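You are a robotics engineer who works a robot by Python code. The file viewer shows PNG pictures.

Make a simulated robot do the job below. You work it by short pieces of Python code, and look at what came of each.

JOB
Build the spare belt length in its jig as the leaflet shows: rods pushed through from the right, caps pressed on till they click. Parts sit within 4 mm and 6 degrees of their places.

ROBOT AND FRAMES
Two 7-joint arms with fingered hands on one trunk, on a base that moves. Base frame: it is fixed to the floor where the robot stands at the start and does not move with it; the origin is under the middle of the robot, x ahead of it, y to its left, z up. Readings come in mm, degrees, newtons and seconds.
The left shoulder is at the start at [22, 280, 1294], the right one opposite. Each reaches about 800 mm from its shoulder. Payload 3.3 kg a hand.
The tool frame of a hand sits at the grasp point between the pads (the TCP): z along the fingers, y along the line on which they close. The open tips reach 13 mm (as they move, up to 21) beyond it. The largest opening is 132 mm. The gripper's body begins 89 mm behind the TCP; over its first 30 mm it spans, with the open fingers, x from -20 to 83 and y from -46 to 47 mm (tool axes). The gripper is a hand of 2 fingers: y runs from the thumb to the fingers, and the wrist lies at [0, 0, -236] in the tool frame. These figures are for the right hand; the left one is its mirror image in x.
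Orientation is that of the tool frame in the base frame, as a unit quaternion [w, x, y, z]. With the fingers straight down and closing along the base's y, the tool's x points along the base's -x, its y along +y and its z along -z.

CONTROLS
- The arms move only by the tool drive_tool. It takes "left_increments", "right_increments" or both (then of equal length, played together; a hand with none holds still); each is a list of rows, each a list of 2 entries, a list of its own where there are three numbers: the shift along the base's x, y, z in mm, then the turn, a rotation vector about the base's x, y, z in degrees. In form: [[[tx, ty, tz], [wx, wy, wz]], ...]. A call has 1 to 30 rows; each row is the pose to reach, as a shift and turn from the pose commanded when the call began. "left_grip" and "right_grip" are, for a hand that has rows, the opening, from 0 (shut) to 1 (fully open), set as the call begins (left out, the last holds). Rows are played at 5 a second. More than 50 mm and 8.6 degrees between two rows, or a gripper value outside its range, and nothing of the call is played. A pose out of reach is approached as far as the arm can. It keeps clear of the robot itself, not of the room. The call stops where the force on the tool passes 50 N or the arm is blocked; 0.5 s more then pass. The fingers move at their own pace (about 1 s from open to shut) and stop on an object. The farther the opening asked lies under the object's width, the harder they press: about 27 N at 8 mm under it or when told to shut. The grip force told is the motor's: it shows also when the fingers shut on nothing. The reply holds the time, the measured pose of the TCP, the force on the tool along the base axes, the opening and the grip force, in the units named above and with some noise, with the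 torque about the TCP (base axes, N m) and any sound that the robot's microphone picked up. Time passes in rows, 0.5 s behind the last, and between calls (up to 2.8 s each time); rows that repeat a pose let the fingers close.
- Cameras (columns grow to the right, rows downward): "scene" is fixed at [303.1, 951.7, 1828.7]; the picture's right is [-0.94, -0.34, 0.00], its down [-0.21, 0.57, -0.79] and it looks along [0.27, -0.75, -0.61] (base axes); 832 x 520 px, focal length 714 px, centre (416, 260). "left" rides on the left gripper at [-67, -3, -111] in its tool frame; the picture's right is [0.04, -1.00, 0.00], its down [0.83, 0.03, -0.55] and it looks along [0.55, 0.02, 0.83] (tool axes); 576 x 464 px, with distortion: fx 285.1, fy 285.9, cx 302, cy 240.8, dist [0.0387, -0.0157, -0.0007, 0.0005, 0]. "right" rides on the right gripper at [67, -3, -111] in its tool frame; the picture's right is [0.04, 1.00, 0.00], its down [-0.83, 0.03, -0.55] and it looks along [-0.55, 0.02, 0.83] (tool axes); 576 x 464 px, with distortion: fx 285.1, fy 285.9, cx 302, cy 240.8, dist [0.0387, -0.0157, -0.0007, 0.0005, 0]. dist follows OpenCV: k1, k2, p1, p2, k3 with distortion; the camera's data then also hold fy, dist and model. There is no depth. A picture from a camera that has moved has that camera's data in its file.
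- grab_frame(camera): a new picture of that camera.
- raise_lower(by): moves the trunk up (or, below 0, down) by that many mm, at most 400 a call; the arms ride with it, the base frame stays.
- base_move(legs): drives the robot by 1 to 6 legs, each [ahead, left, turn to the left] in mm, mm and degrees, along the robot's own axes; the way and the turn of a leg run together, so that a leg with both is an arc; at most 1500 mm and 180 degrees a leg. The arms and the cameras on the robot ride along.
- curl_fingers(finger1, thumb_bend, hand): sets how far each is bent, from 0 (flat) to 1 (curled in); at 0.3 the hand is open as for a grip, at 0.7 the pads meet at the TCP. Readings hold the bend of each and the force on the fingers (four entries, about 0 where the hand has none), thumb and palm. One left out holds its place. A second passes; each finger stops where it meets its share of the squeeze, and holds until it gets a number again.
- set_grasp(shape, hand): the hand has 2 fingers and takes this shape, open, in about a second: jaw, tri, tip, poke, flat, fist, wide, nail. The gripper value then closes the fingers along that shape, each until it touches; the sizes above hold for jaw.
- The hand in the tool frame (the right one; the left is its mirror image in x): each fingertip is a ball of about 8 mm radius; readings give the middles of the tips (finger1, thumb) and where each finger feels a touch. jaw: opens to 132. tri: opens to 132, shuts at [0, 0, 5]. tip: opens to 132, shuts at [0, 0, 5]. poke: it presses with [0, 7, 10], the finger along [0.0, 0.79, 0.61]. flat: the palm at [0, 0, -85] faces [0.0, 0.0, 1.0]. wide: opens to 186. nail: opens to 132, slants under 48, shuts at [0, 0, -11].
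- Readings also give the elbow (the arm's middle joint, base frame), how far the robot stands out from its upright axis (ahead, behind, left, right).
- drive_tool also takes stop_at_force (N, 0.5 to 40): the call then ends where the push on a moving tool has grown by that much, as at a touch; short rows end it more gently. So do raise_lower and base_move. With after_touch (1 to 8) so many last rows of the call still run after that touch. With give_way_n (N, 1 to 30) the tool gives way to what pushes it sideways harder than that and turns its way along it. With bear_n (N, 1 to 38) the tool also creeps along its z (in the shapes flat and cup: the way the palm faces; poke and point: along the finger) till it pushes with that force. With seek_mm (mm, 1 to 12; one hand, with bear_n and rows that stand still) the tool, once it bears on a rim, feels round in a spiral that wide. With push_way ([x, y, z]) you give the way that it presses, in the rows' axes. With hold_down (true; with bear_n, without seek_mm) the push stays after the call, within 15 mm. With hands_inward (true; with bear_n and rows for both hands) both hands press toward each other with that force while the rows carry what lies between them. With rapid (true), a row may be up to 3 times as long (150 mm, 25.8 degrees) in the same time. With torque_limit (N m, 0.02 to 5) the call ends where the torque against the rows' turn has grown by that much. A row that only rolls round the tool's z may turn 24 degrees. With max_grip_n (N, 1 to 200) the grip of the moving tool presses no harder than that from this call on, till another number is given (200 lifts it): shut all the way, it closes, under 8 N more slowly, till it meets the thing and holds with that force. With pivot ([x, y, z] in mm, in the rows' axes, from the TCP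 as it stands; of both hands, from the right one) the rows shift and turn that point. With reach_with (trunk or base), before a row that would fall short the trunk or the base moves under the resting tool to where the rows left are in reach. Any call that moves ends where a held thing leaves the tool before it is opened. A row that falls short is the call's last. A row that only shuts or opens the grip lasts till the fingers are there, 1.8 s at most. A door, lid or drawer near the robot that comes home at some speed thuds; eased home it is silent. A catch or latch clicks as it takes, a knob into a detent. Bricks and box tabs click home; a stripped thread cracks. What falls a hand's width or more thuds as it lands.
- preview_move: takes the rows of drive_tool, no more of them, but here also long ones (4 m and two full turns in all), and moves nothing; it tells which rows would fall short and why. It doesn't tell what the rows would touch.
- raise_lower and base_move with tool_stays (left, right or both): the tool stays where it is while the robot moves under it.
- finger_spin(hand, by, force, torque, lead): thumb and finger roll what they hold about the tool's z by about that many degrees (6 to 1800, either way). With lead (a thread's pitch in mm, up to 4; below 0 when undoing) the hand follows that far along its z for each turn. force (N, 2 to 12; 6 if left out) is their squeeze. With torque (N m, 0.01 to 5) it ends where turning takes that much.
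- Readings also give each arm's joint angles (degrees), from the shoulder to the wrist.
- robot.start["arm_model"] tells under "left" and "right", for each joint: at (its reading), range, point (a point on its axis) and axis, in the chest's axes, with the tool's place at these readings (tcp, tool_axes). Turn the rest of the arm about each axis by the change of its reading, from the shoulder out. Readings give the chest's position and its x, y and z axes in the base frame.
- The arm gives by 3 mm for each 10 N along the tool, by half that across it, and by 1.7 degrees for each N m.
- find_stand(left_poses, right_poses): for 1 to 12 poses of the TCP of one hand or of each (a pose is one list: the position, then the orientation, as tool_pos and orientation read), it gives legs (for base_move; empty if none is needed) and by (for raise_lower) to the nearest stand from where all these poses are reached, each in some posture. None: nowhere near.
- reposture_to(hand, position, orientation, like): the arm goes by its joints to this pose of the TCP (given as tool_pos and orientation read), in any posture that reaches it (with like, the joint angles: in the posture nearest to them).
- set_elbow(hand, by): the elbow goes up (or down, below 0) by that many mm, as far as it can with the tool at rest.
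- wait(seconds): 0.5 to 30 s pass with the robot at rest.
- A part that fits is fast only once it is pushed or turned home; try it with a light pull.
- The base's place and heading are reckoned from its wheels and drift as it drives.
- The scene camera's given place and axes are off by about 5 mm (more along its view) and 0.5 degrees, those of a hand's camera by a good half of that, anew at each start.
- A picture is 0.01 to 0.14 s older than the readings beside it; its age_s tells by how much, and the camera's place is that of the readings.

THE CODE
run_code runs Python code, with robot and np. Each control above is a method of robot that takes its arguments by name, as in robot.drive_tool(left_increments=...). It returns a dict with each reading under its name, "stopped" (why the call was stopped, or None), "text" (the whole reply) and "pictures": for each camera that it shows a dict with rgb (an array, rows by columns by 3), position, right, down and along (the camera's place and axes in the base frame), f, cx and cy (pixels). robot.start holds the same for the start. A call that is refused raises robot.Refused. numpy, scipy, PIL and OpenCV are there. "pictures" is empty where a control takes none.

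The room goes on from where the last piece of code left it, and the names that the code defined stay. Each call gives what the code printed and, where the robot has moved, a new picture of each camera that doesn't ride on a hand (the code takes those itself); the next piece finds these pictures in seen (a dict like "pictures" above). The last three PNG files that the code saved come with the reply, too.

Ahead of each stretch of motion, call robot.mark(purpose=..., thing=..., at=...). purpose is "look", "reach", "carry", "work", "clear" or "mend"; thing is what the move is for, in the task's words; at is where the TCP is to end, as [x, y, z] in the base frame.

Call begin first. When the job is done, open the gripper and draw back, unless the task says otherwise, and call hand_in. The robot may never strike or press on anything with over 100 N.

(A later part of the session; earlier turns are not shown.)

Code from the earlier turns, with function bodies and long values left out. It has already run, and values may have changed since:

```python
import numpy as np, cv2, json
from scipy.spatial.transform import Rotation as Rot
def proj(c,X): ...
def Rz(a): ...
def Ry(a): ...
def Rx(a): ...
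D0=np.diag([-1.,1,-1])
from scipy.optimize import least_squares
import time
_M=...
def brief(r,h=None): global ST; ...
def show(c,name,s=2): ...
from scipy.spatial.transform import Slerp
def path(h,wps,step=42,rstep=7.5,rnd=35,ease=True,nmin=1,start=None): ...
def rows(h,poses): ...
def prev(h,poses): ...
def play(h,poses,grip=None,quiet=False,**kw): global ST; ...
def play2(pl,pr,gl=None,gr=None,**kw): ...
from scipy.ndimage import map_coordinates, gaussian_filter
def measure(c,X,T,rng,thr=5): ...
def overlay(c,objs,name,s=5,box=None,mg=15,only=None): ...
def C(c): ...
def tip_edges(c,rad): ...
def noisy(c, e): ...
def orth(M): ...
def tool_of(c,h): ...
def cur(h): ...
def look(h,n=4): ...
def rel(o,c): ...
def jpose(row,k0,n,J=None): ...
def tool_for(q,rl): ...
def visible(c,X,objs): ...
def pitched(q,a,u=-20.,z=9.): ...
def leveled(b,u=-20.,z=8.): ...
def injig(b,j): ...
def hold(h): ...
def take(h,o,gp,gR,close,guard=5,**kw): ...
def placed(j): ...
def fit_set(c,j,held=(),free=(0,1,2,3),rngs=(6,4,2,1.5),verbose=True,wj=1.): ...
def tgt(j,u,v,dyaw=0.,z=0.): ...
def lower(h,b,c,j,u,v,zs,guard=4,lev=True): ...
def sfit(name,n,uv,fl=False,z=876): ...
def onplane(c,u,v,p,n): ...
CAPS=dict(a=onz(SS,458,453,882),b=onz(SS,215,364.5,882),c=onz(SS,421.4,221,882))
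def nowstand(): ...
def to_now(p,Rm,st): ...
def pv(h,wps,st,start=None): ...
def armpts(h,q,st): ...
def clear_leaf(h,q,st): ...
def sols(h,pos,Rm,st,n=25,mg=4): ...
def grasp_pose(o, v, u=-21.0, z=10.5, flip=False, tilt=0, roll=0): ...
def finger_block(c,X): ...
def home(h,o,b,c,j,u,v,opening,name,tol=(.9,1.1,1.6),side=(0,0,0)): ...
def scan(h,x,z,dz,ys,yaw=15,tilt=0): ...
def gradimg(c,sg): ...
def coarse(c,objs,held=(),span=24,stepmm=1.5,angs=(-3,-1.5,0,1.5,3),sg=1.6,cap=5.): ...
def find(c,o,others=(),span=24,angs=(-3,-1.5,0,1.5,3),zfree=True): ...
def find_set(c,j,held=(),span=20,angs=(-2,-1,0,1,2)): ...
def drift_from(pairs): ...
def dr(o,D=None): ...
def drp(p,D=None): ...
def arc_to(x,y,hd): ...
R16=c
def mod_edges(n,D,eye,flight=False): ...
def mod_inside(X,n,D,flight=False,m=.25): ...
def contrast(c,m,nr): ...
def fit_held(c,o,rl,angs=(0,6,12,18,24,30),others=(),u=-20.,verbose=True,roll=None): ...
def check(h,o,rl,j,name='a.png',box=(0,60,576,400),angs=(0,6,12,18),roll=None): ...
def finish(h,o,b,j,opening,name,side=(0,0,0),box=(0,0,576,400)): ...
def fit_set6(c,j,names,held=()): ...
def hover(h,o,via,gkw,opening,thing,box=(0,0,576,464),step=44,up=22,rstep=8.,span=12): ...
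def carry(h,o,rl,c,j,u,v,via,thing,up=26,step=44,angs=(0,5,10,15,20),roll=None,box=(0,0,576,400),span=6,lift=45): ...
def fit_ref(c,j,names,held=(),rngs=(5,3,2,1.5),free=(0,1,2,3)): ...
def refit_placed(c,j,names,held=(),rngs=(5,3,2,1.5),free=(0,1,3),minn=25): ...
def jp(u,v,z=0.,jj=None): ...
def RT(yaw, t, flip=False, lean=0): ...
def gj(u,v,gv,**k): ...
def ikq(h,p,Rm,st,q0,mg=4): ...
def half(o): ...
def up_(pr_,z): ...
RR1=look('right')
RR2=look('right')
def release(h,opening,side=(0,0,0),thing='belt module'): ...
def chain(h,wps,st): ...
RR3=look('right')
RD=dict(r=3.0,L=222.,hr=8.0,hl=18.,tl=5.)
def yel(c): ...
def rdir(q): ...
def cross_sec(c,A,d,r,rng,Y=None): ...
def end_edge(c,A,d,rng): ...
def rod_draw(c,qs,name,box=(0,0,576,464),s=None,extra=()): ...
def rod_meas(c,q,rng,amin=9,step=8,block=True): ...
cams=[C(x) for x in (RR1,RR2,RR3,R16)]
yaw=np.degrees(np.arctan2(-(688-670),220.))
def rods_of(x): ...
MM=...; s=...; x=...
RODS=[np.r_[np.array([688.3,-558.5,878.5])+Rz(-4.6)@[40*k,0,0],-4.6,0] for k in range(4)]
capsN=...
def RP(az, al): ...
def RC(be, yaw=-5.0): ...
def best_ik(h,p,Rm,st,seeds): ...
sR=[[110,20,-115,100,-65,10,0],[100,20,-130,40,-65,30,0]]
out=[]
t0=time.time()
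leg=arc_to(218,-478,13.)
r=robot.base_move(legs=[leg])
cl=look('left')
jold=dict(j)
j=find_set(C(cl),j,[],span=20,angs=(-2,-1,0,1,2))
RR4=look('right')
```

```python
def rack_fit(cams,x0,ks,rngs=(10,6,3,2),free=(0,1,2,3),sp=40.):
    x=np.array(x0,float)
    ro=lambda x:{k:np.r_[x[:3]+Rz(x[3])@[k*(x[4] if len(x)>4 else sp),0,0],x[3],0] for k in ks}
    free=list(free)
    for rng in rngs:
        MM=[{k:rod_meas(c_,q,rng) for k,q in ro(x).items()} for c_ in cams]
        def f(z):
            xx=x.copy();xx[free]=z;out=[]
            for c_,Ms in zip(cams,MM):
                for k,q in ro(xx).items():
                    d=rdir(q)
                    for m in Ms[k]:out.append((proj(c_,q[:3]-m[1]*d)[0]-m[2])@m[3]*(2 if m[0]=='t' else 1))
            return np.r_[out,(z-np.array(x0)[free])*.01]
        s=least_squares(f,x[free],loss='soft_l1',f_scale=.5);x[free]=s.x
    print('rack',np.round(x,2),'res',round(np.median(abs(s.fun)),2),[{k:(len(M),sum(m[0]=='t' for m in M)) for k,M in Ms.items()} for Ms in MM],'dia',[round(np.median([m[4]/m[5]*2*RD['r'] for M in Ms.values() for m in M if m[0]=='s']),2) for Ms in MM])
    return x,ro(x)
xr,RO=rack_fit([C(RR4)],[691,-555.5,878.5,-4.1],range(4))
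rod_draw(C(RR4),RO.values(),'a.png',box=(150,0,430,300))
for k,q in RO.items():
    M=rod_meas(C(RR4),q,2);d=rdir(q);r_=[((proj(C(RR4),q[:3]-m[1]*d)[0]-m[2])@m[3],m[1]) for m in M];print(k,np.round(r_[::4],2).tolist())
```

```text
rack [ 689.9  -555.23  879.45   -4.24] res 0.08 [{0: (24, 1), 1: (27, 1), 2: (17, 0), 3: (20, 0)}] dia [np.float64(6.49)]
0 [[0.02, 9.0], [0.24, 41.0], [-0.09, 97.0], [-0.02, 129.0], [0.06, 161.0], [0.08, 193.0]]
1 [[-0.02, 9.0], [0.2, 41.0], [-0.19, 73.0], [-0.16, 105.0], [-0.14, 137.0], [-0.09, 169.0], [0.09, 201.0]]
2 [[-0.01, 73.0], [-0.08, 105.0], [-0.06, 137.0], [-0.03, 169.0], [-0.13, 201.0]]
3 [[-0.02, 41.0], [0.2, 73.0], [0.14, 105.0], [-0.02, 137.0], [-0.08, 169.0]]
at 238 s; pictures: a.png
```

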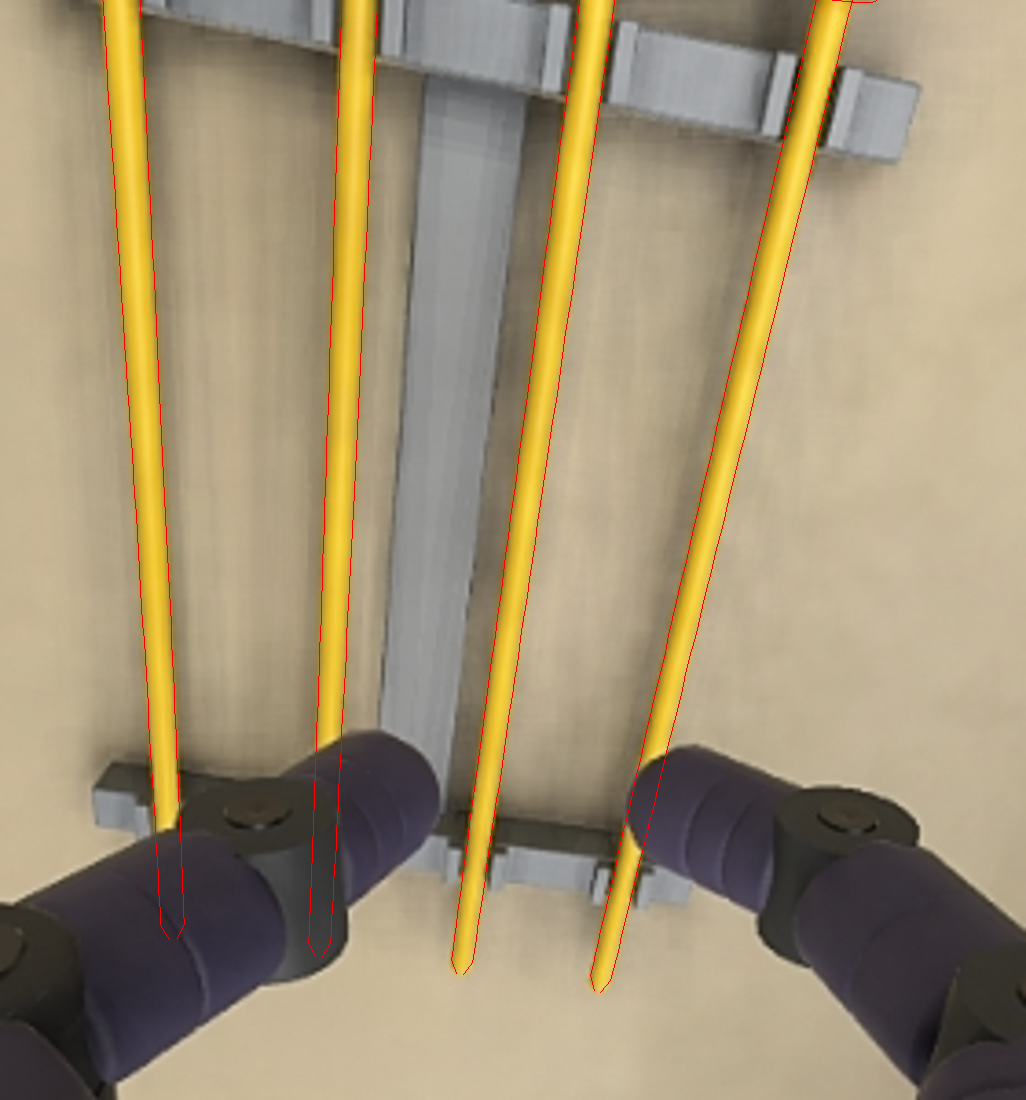

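```python
GRIP=141.
def rod_grasp(q,g=GRIP,t=0,lean=0):
    Rm=RT(q[3],t,lean=lean);return np.array(q[:3])-g*rdir(q)-Rm@np.array([0,-.5,4.6]),Rm
gp,gR=rod_grasp(RO[0])
pr=path('right',[(gp+[0,0,62],gR),(gp+[0,0,32],gR)],rnd=30,step=24)+[(gp+[0,0,26],gR)]
p0,R0_=cur('left');RLw=RP(5,30);sl=Slerp([0,1],Rot.from_matrix([R0_,RLw]))
pl=path('left',[(p0+[0,30,35],sl(.1).as_matrix()),(np.array([530,-110,1003.]),RLw)],rnd=35,step=46)
n=max(len(pl),len(pr));print(len(pl),len(pr),robot.preview_move(left_increments=rows('left',pl+[pl[-1]]*(n-len(pl))),right_increments=rows('right',pr+[pr[-1]]*(n-len(pr))))['text'].split('\n')[0])
robot.mark(purpose='reach',thing='yellow rod',at=gp.tolist())
play2(pl,pr,gl=28/132,gr=19/132)
RR5=look('right');xr5,RO5=rack_fit([C(RR5)],xr,range(4),rngs=(6,3,2));rod_draw(C(RR5),RO5.values(),'a.png')
xb,ROb=rack_fit([C(RR4),C(RR5)],np.r_[xr,40.],range(4),rngs=(6,3,2),free=(0,1,2,3,4))
cl=look('left');show(cl,'b.png',2)
```

```text
8 7 every row is in reach
stopped=None t=240.5 base=[216.0, -480.0, 12.9]
 left: pos=[529.1, -109.3, 1001.8] q=[0.258, -0.044, 0.965, 0.012] F=[0.3, 1.1, -0.3] M=[0.01, 0.01, 0.02] w=28.3 gf=0.0 j=[121.4, 53.0, -118.1, 140.2, -67.2, -20.1, -104.5]
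 right: pos=[678.7, -694.7, 908.6] q=[0.001, -0.681, 0.732, 0.0] F=[0.2, 1.2, 0.5] M=[-0.01, -0.01, -0.01] w=17.7 gf=0.0 j=[108.9, 38.1, -125.7, 99.9, -63.6, 9.6, -13.2]
rack [ 689.86 -555.2   879.6    -4.16] res 0.1 [{0: (27, 1), 1: (21, 1), 2: (16, 1), 3: (16, 0)}] dia [np.float64(6.09)]
rack [ 689.88 -555.8   880.08   -4.19   39.88] res 0.09 [{0: (24, 1), 1: (27, 1), 2: (17, 0), 3: (20, 0)}, {0: (27, 1), 1: (21, 1), 2: (16, 1), 3: (16, 0)}] dia [np.float64(6.47), np.float64(6.07)]
at 241 s; pictures: scene, a.png, b.png
```

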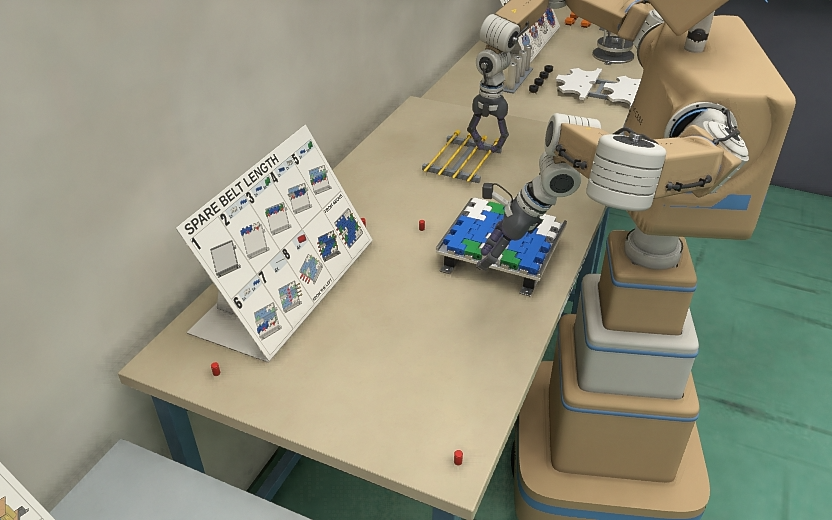

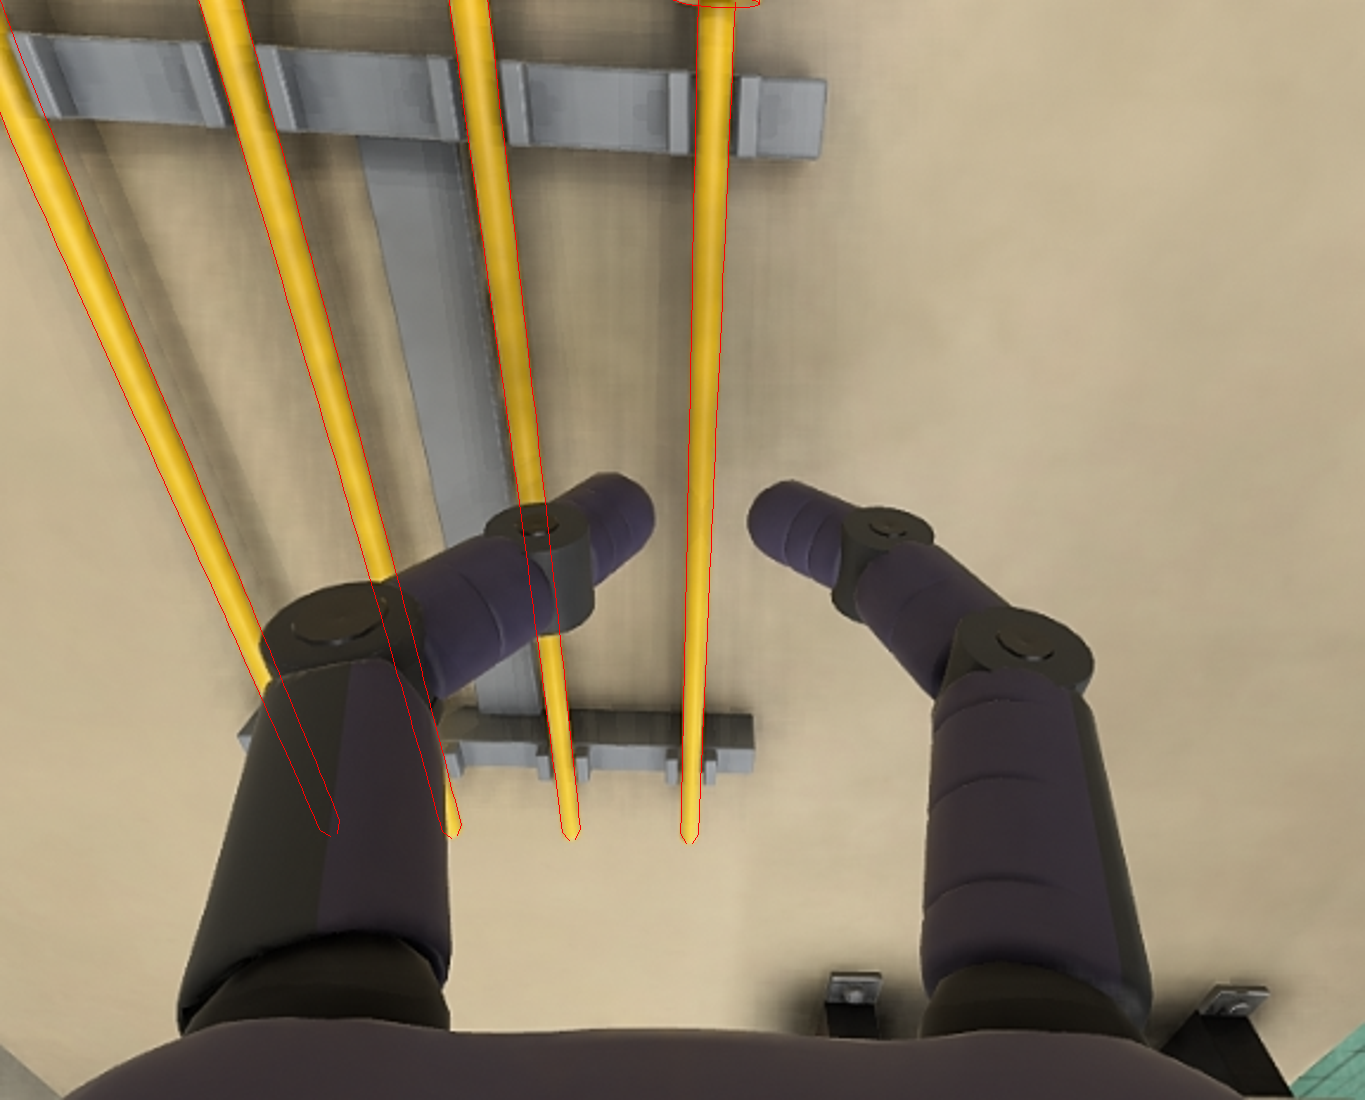

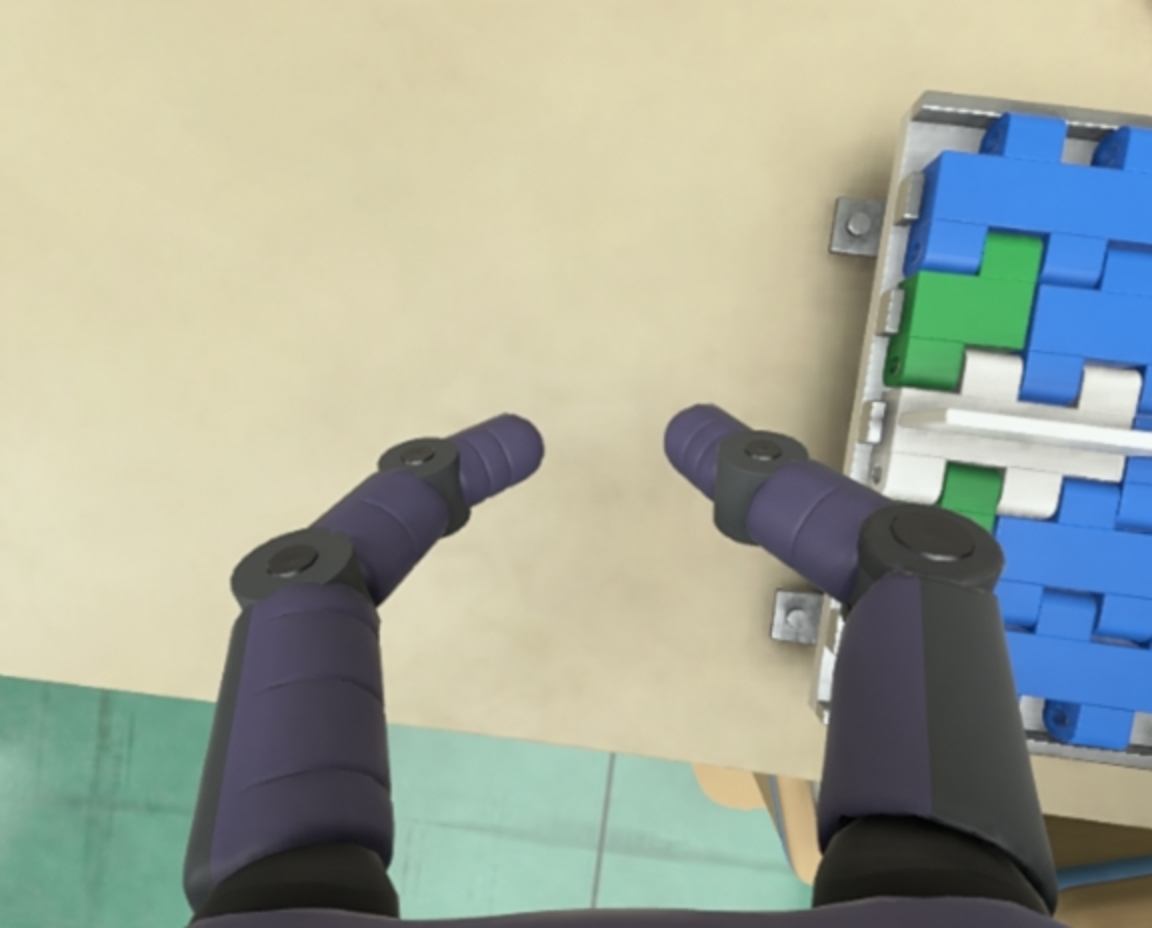

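```python
gp,gR=rod_grasp(RO5[0]);p0,_=cur('right');print(gp-p0)
r=play('right',[(gp+[0,0,z],gR) for z in (18,10,4,0.8,0)],stop_at_force=5)
c=look('right');xr6,RO6=rack_fit([C(c)],xr5,range(4),rngs=(5,3,2));rod_draw(C(c),RO6.values(),'a.png')
def rod_in_tool(q,c):
    p,Rm,tips=c['tool'];T=Rm.T@(np.array(q[:3])-p);d=Rm.T@rdir(q);s=T[0]/d[0];A=T-s*d
    return dict(g=round(s,2),y=round(A[1],2),z=round(A[2],2),d=np.round(d,4))
print(rod_in_tool(RO6[0],c),c['tool'][2])
```

```text
[  0.28  -0.3  -25.11]
stopped=None t=242.1 base=[216.1, -480.1, 12.8]
 right: pos=[679.9, -694.5, 883.5] q=[0.0, -0.678, 0.735, 0.0] F=[-0.2, 0.9, -1.2] M=[-0.03, -0.01, 0.0] w=17.8 gf=0.0 j=[105.1, 37.3, -126.2, 97.6, -61.3, 7.4, -13.8]
rack [ 689.41 -552.55  879.62   -4.13] res 0.15 [{0: (27, 1), 1: (23, 1), 2: (11, 0), 3: (13, 0)}] dia [np.float64(6.0)]
{'g': np.float64(141.13), 'y': np.float64(0.23), 'z': np.float64(4.66), 'd': array([-1.  ,  0.01, -0.  ])} [[  0.4  17.1   5. ]
 [  0.1 -17.9   4.5]]
at 242 s; pictures: scene, a.png
```

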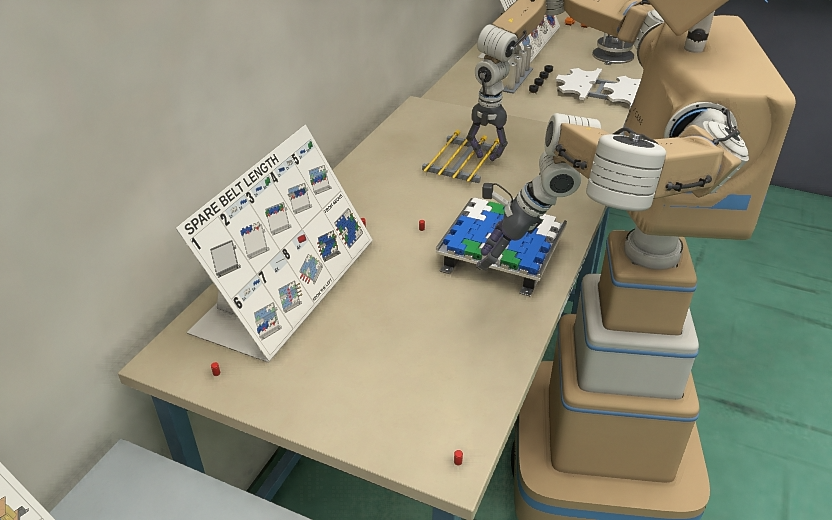

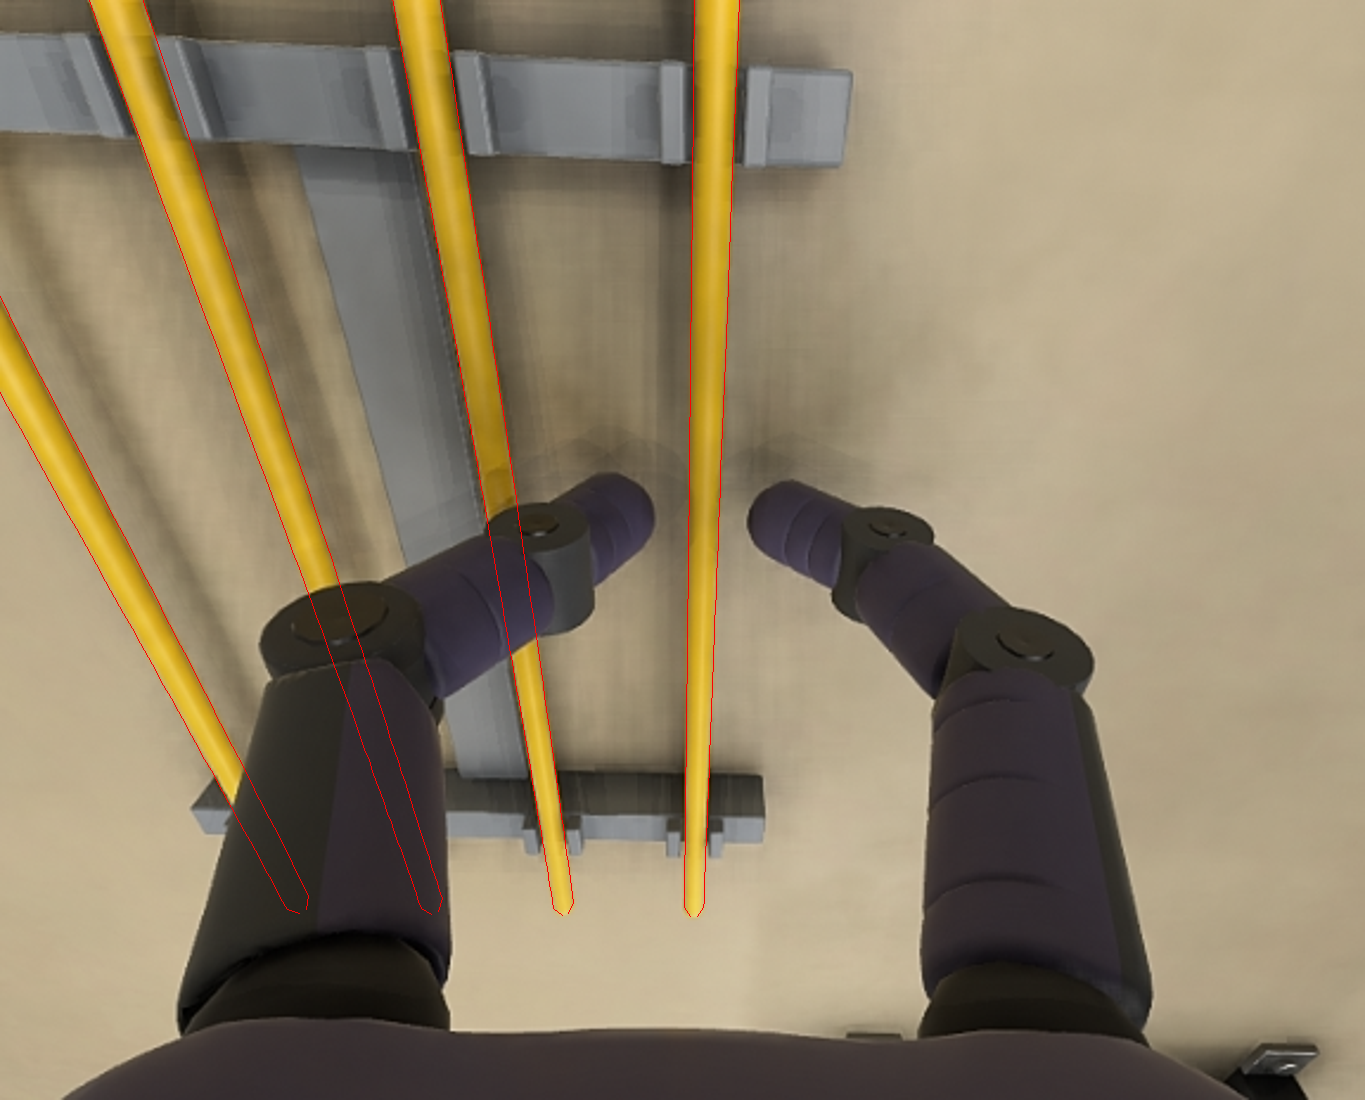

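```python
def tip_px(c,q,rng=4):
    M=rod_meas(c,q,rng);return [m for m in M if m[0]=='t']
def held_rod(c,st,rngs=(10,5,3,2),verbose=True):
    """st: in-hand state dict g,z,y,yaw,pitch (tool frame). Fits y,yaw,pitch with g,z fixed"""
    cc=C(c);p,Rm,_=c['tool']
    def toq(x):
        d=np.array([-np.cos(np.radians(x[2]))*np.cos(np.radians(x[1])),np.cos(np.radians(x[2]))*np.sin(np.radians(x[1])),-np.sin(np.radians(x[2]))])
        T=p+Rm@(np.array([0,x[0],st['z']])+st['g']*d);D=Rm@d
        return np.r_[T,np.degrees(np.arctan2(-D[0],D[1])),np.degrees(np.arcsin(D[2]))]
    x=np.array([st['y'],st['yaw'],st['pitch']],float)
    # find the tip first: walk along the shaft
    for it,rng in enumerate(rngs):
        q=toq(x);M=[m for m in rod_meas(cc,q,rng,amin=30 if it==0 else 9,step=6) if m[0]=='s' and abs(m[1]-st['g'])>16]
        d=rdir(q)
        if it>0:
            m=end_edge(cc,q[:3],d,24 if it==1 else 4)
            if m:M.append(('t',0)+m)
        def f(z):
            qq=toq(z);d=rdir(qq);return np.r_[[(proj(cc,qq[:3]-m[1]*d)[0]-m[2])@m[3]*(3 if m[0]=='t' else 1) for m in M],(z[2]-x[2])*(5 if it==0 else .01)]
        s=least_squares(f,x,loss='soft_l1',f_scale=1.);x=s.x
    st=dict(st,y=x[0],yaw=x[1],pitch=x[2],ok=any(m[0]=='t' for m in M));q=toq(x)
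    sh=[m for m in M if m[0]=='s']
    if verbose:print('rod in hand',{k:round(float(v),2) for k,v in st.items()},'q',np.round(q,2).tolist(),len(M),round(np.median(abs(s.fun)),2),'dia head/tip side',[round(np.median([m[4]/m[5]*6 for m in sh if (m[1]>st['g'])==k] or [0]),2) for k in (True,False)])
    return st,q
rs0=dict(g=141.1,z=4.66,y=.2,yaw=.5,pitch=0.)
held_rod(c,rs0)
play('right',hold('right'),grip=0,max_grip_n=15);print(ST['right_finger forces'],ST['right_fingertips'],ST.get('right_touch'))
c=look('right');rs,q=held_rod(c,rs0);rod_draw(C(c),[q],'a.png')
xr7,RO7=rack_fit([C(c)],xr6,(1,2,3),rngs=(5,3,2));print(RO7[1][:3]-Rz(xr7[3])@[40,0,0],q)
```

```text
rod in hand {'g': 141.1, 'z': 4.66, 'y': 0.27, 'yaw': 0.3, 'pitch': 0.07, 'ok': 1.0} q [689.58, -552.6, 879.74, -4.22, 0.05] 31 0.08 dia head/tip side [np.float64(6.17), np.float64(5.96)]
stopped=None t=243.2 base=[216.1, -480.1, 12.8]
 right: pos=[679.7, -694.5, 883.6] q=[0.0, -0.678, 0.735, 0.0] F=[-0.6, 0.2, 0.2] M=[-0.04, 0.03, 0.01] w=1.7 gf=14.9 j=[105.1, 37.4, -126.2, 97.7, -61.3, 7.4, -13.8]
[10.9, 0.0, 0.1, 0.0, 11.2, 0.0] [[0.2, 7.7, 5.3], [-0.3, -9.2, 4.0]] [[0.4, 2.6, 3.2], [0.1, -2.5, 4.8]]
rod in hand {'g': 141.1, 'z': 4.66, 'y': -0.51, 'yaw': 0.02, 'pitch': 1.32, 'ok': 1.0} q [690.84, -552.78, 883.04, -4.49, 1.33] 31 0.04 dia head/tip side [np.float64(6.3), np.float64(6.0)]
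rack [ 689.3  -552.75  879.52   -4.07] res 0.08 [{1: (23, 1), 2: (12, 0), 3: (14, 0)}] dia [np.float64(6.0)]
[ 689.3  -552.75  879.52] [ 690.84 -552.78  883.04   -4.49    1.33]
at 243 s; pictures: scene, a.png
```

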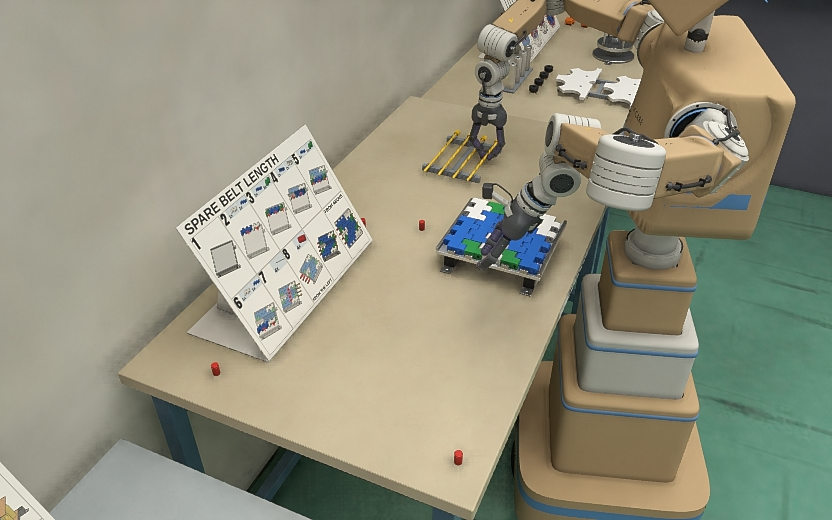

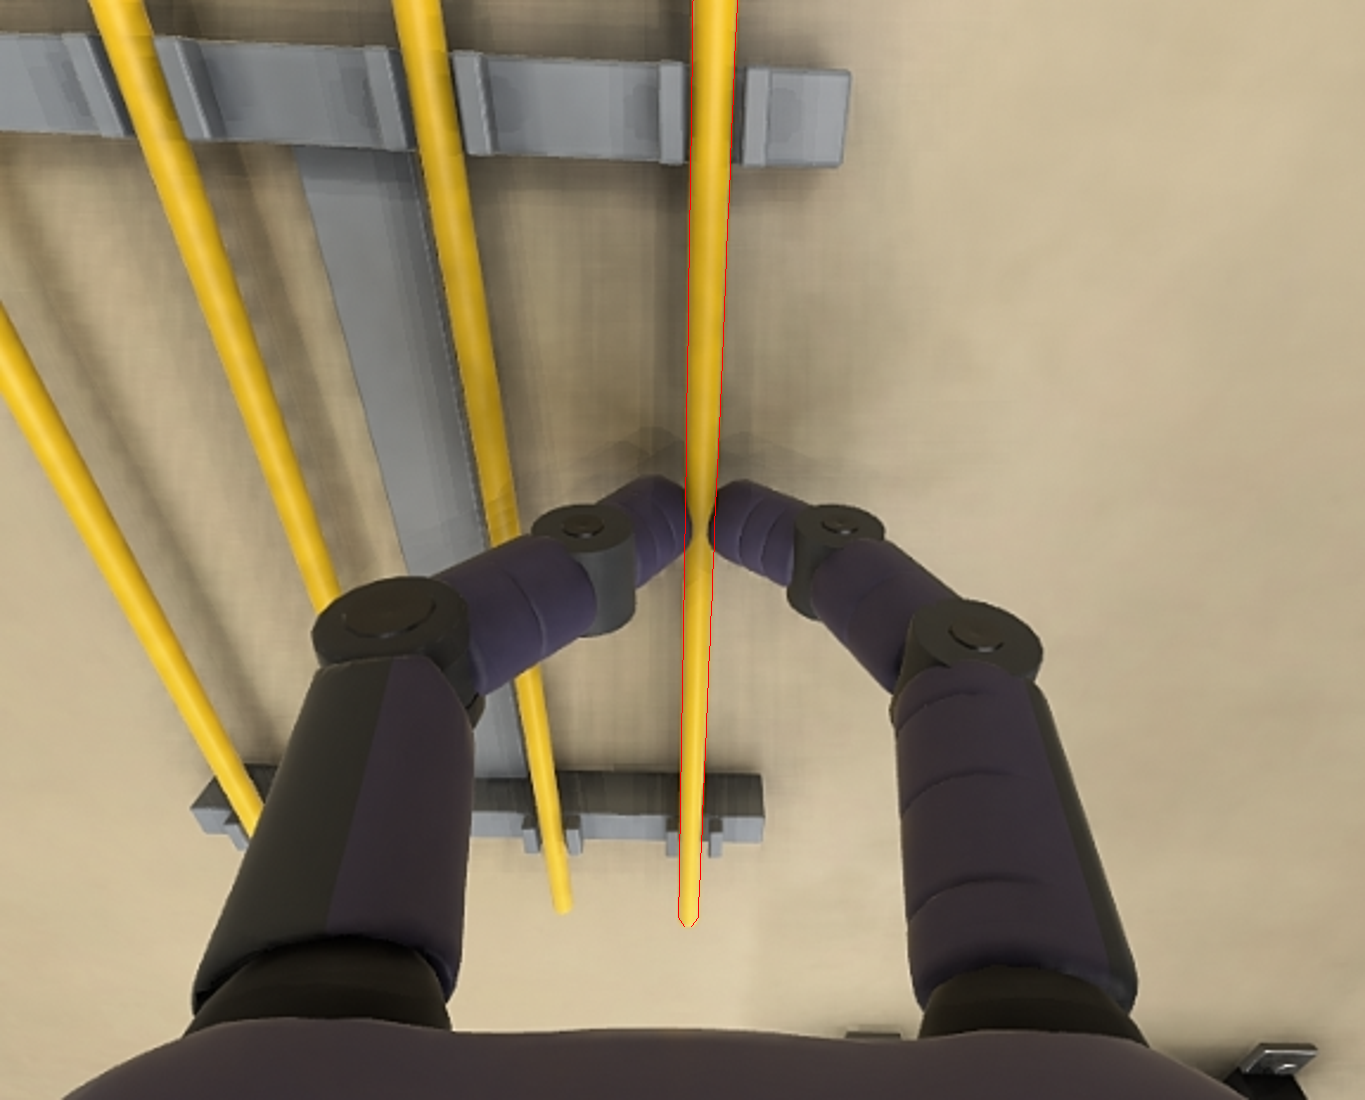

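```python
rs=dict(rs,z=3.8);rs,q=held_rod(c,rs)
def rod_rel(st):
    a,pp_=np.radians(st['yaw']),np.radians(st['pitch']);d=np.array([-np.cos(pp_)*np.cos(a),np.cos(pp_)*np.sin(a),-np.sin(pp_)])
    return np.array([0,st['y'],st['z']])+st['g']*d,d
def tool_for_rod(st,tip,jj,Rref,dyaw=0.):
    """tool pose that puts the rod level along +v with its tip at tip (u,v,z)"""
    T,d=rod_rel(st);D=Rz(jj['q'][3]+dyaw)@[0,1,0];d0=Rref@d;ax=np.cross(d0,D);A=Rot.from_rotvec(ax/max(np.linalg.norm(ax),1e-9)*np.arcsin(np.linalg.norm(ax))).as_matrix()@Rref
    return jp(*tip,jj=jj)-A@T,A
def tip_in_jig(q,jj):return np.r_[Rz(-jj['q'][3])@(q[:3]-jj['q'][:3]),q[3]-jj['q'][3],q[4]]
p0,R0_=cur('right');tp,tR=tool_for_rod(dict(rs,pitch=0.5),(61.5,-120,8.),j,R0_);dv=Rz(j['q'][3])@[0,1,0]
pp=path('right',[(p0+[0,0,36],R0_),(tp-45*dv+[0,0,3],tR),(tp-5*dv,tR)],rnd=28,step=34)+[(tp,tR)]
t=prev('right',pp+[(tp+135*dv,tR)]).split('\n')[0];print(len(pp),t,tp)
if 'every row' in t:
    robot.mark(purpose='carry',thing='yellow rod',at=tp.tolist())
    play('right',pp);print(ST['right_finger forces'],ST['right_fingertips'],ST.get('right_touch'))
    c=look('right');rs,q=held_rod(c,rs);j=find_set(C(c),j,[],span=8,angs=(-.7,0,.7));print('tip in jig',tip_in_jig(q,j))
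    overlay(C(c),[j]+placed(j),'b.png',box=(150,320,450,440));rod_draw(C(c),[q],'a.png')
```

```text
rod in hand {'g': 141.1, 'z': 3.8, 'y': -0.51, 'yaw': 0.02, 'pitch': 0.97, 'ok': 1.0} q [690.84, -552.77, 883.03, -4.49, 0.98] 31 0.04 dia head/tip side [np.float64(6.23), np.float64(5.98)]
8 every row is in reach [ 577.38 -576.05  919.94]
stopped=None t=245.9 base=[216.1, -480.0, 12.8]
 right: pos=[577.7, -578.4, 918.4] q=[-0.004, -0.679, 0.735, -0.003] F=[0.4, 0.2, 0.2] M=[-0.02, 0.0, 0.0] w=1.6 gf=15.1 j=[107.7, 21.1, -115.1, 117.2, -66.8, 5.7, 21.3]
[13.0, 0.0, 0.0, 0.1, 13.1, 0.1] [[0.2, 7.7, 5.3], [0.2, -8.3, 3.9]] [[0.4, 2.4, 3.6], [-0.3, -2.3, 3.0]]
rod in hand {'g': 141.1, 'z': 3.8, 'y': -0.15, 'yaw': 0.08, 'pitch': 1.71, 'ok': 1.0} q [588.17, -437.92, 918.07, -4.43, 1.12] 31 0.07 dia head/tip side [np.float64(6.04), np.float64(5.98)]
set [537.48, -311.24, 908.85, -4.62] ([(44, 45), (0, 0), (19, 19), (22, 24), (0, 0), (0, 0), (0, 0), (14, 15), (0, 0), (0, 0), (0, 0), (0, 0), (0, 0)], 0.37)
tip in jig [  60.73 -122.19    9.22    0.19    1.12]
at 246 s; pictures: scene, b.png, a.png
```

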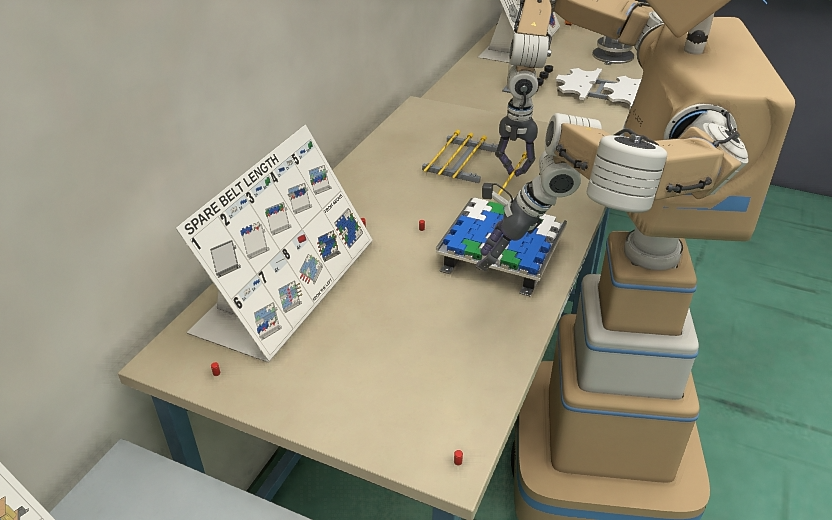

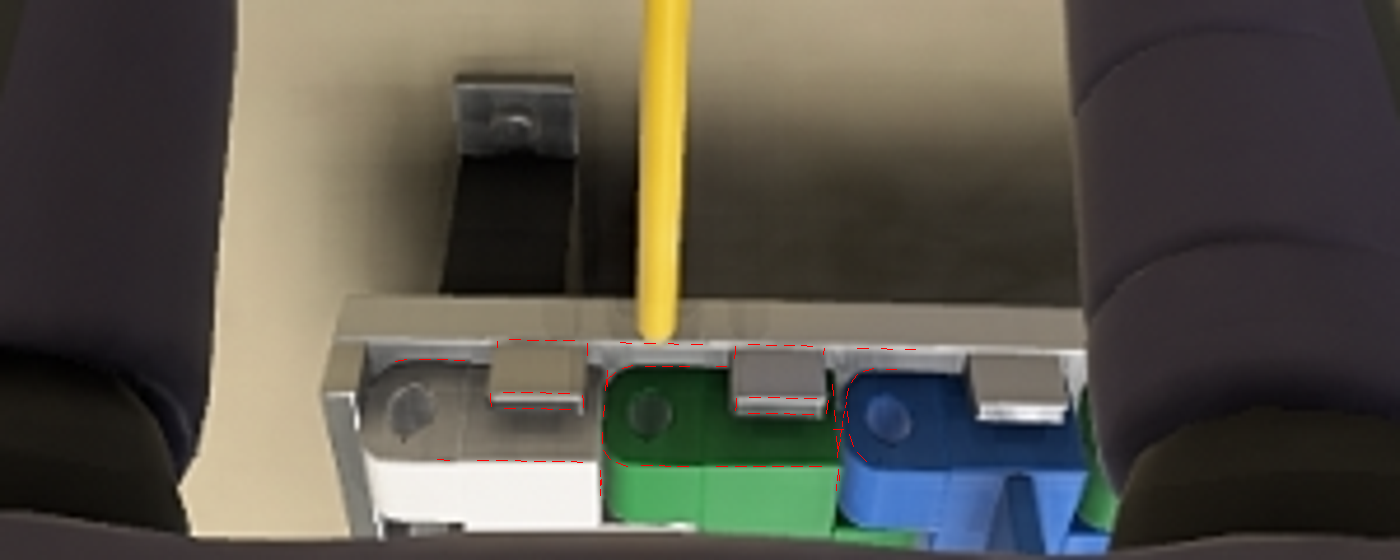

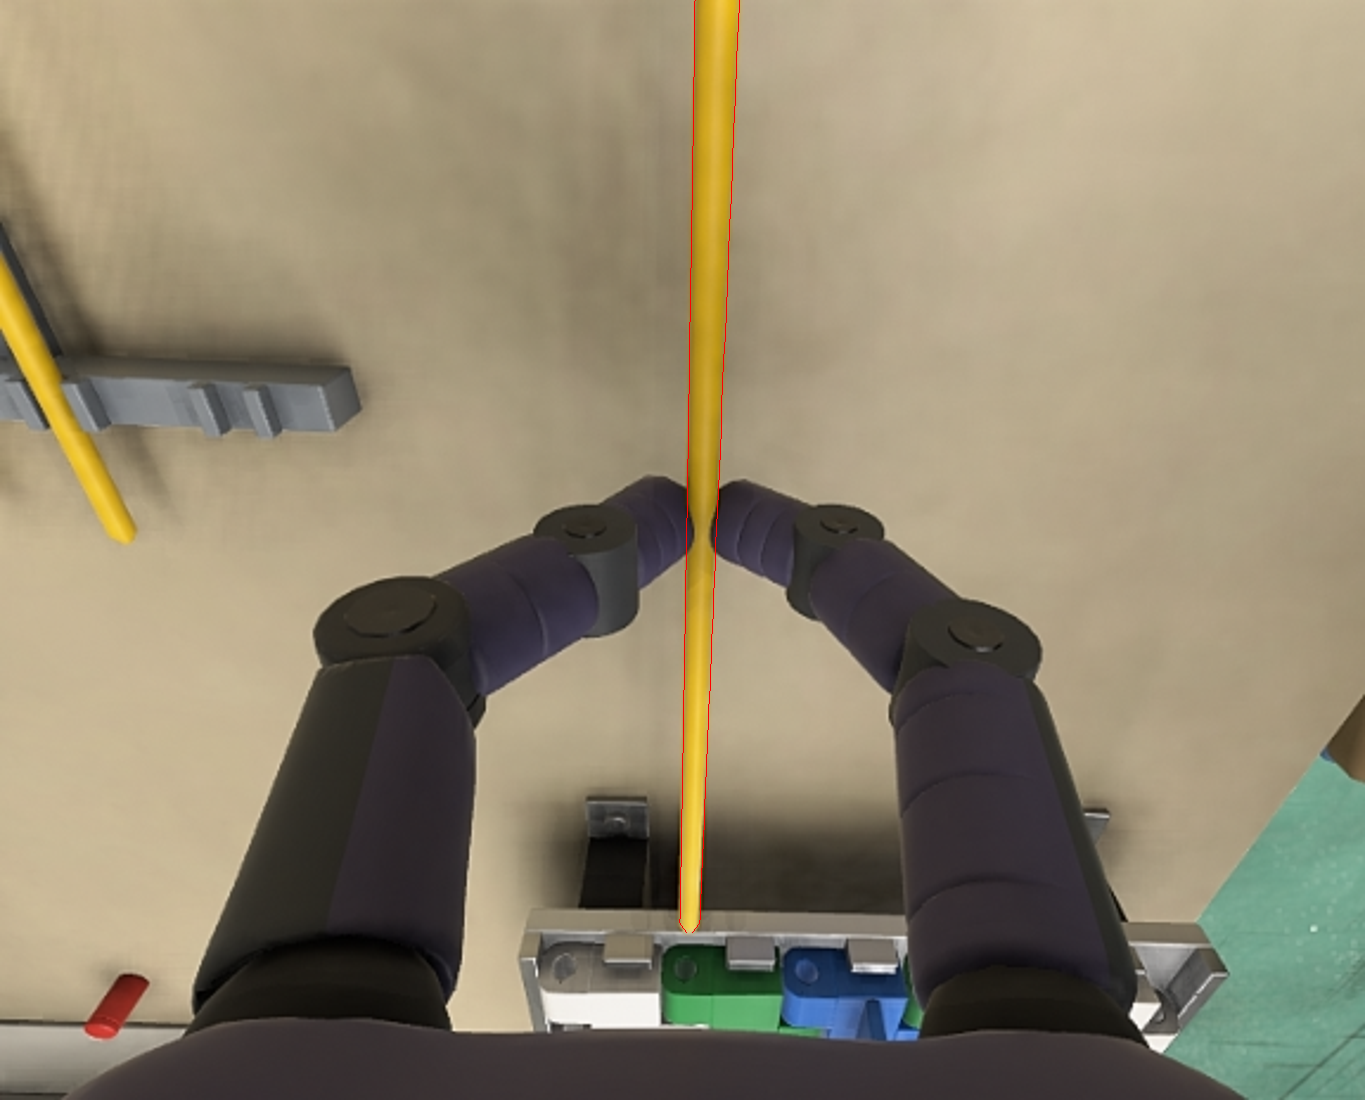

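```python
def hole_circ(jj,u,v,r=3.6,z=8.):
    th=np.linspace(0,2*np.pi,25);return np.array([jp(u+r*np.cos(t),v,z+r*np.sin(t),jj) for t in th])
def hole_fit(c,jj,u,v,z=8.,r=3.7):
    """rim of the hole in the face v: returns u,z,r"""
    cc=C(c);g=gaussian_filter(cc['rgb'].astype(float),(0.5,0.5,0));th=np.linspace(0,2*np.pi,32,endpoint=False);best=(-1,)
    o=jp(0,v,0,jj);eu=Rz(jj['q'][3])@[1,0,0];ez=np.array([0,0,1.])
    def samp(uu,zz,rr):
        P=proj(cc,o+(uu+rr*np.cos(th))[:,None]*eu+(zz+rr*np.sin(th))[:,None]*ez);return np.stack([map_coordinates(g[...,k],[P[:,1],P[:,0]],order=1) for k in range(3)],1)
    for uu in np.arange(u-2.4,u+2.41,.3):
        for zz in np.arange(z-2.4,z+2.41,.3):
            a,b_=samp(uu,zz,r-.9),samp(uu,zz,r+.9);sc=np.sqrt(np.linalg.norm(a-b_,axis=1)).mean()-.25*np.sqrt(b_.std(0).sum())
            if sc>best[0]:best=(sc,uu,zz)
    return np.round(best[1:],2)
hu=hole_fit(c,j,61.6,-99.2);print('hole',hu,hole_fit(c,j,20.9,-99.5),hole_fit(c,j,100.3,-99.5))
rod_draw(C(c),[q],'b.png',box=(230,375,350,435),extra=[hole_circ(j,hu[0],-99.2,z=hu[1]),hole_circ(j,20.9,-99.5)])
```

```text
hole [61.6  8. ] [22.1  8. ] [100.3   9.2]
at 246 s; pictures: b.png
```

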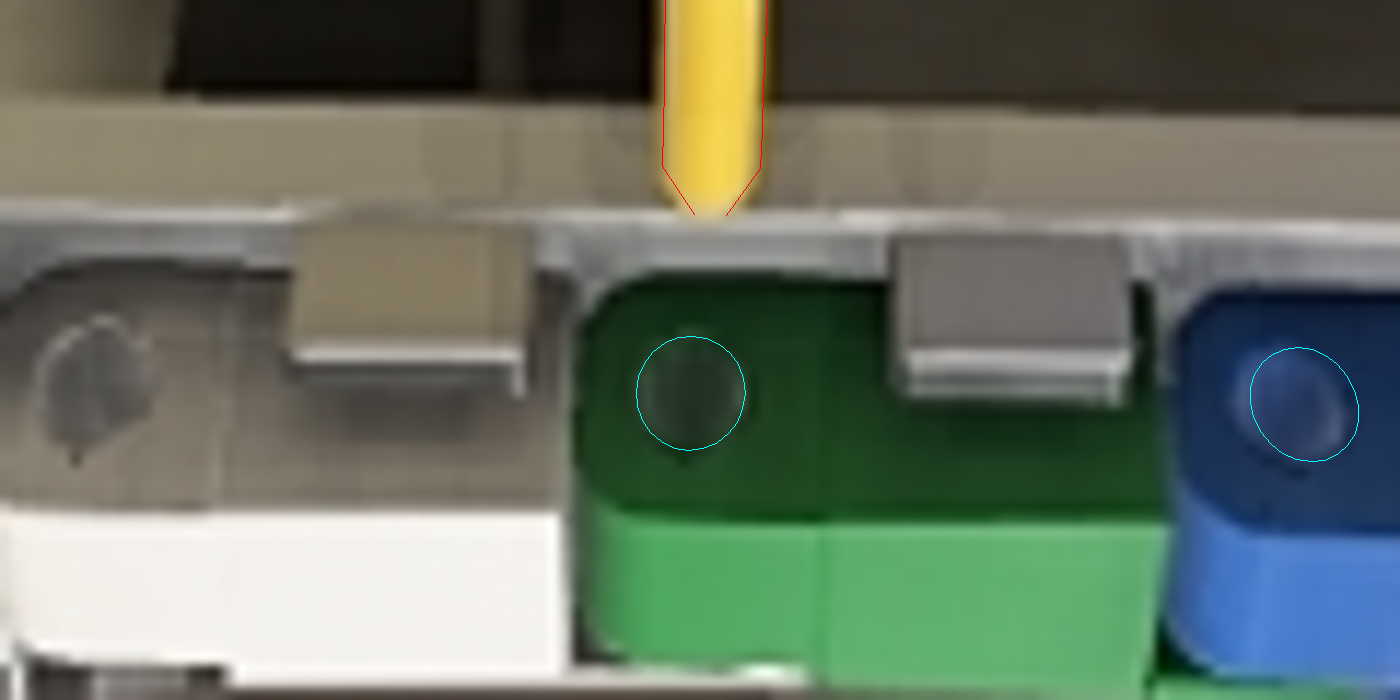

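```python
def rod_go(c,st,jj,tips,guard=None,dyaw=0.,**kw):
    """tips: list of (u,v,z); the move is taken relative to the pose in picture c"""
    p,Rm,_=c['tool'];p0,R0_=cur('right');P=[]
    for t_ in tips:
        a,A=tool_for_rod(st,t_,jj,Rm,dyaw);P.append((a-p+p0,A@Rm.T@R0_))
    if guard:kw['stop_at_force']=guard
    return play('right',P,**kw)
def rod_check(st,jj,u,box=(230,365,350,435),zfix=True):
    c=look('right');st,q=held_rod(c,st);jj=fit_set(C(c),jj,rngs=(4,2,1.5),free=(0,1,3) if zfix else (0,1,2,3));t_=tip_in_jig(q,jj);print('tip in jig',t_)
    rod_draw(C(c),[q],'b.png',box=box,extra=[hole_circ(jj,u,-99.3)]);return c,st,q,jj
j['q'][2]=909.0
robot.mark(purpose='work',thing='yellow rod',at=jp(61,-126,12).tolist())
r=rod_go(c,rs,j,[(61.2,v,8.) for v in (-116,-109,-104.5,-103.5)])
c,rs,q,j=rod_check(rs,j,61.6)
```

```text
stopped=None t=246.9 base=[216.1, -480.1, 12.8]
 right: pos=[578.0, -560.5, 922.6] q=[-0.012, -0.676, 0.736, -0.012] F=[0.2, -0.4, 0.7] M=[0.01, 0.02, 0.0] w=1.6 gf=15.1 j=[107.5, 16.4, -114.2, 113.3, -68.0, 7.7, 22.7]
rod in hand {'g': 141.1, 'z': 3.8, 'y': -0.16, 'yaw': 0.08, 'pitch': 2.14, 'ok': 1.0} q [590.37, -420.12, 917.6, -4.78, 0.06] 31 0.05 dia head/tip side [np.float64(6.04), np.float64(6.12)]
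set [537.18, -311.44, 909.0, -4.13] ([(43, 45), (0, 0), (29, 29), (31, 33), (0, 0), (0, 0), (0, 0), (15, 16), (0, 0), (0, 0), (0, 0), (0, 0), (0, 0)], 0.28)
tip in jig [  60.88 -104.57    8.6    -0.65    0.06]
at 247 s; pictures: scene, b.png
```

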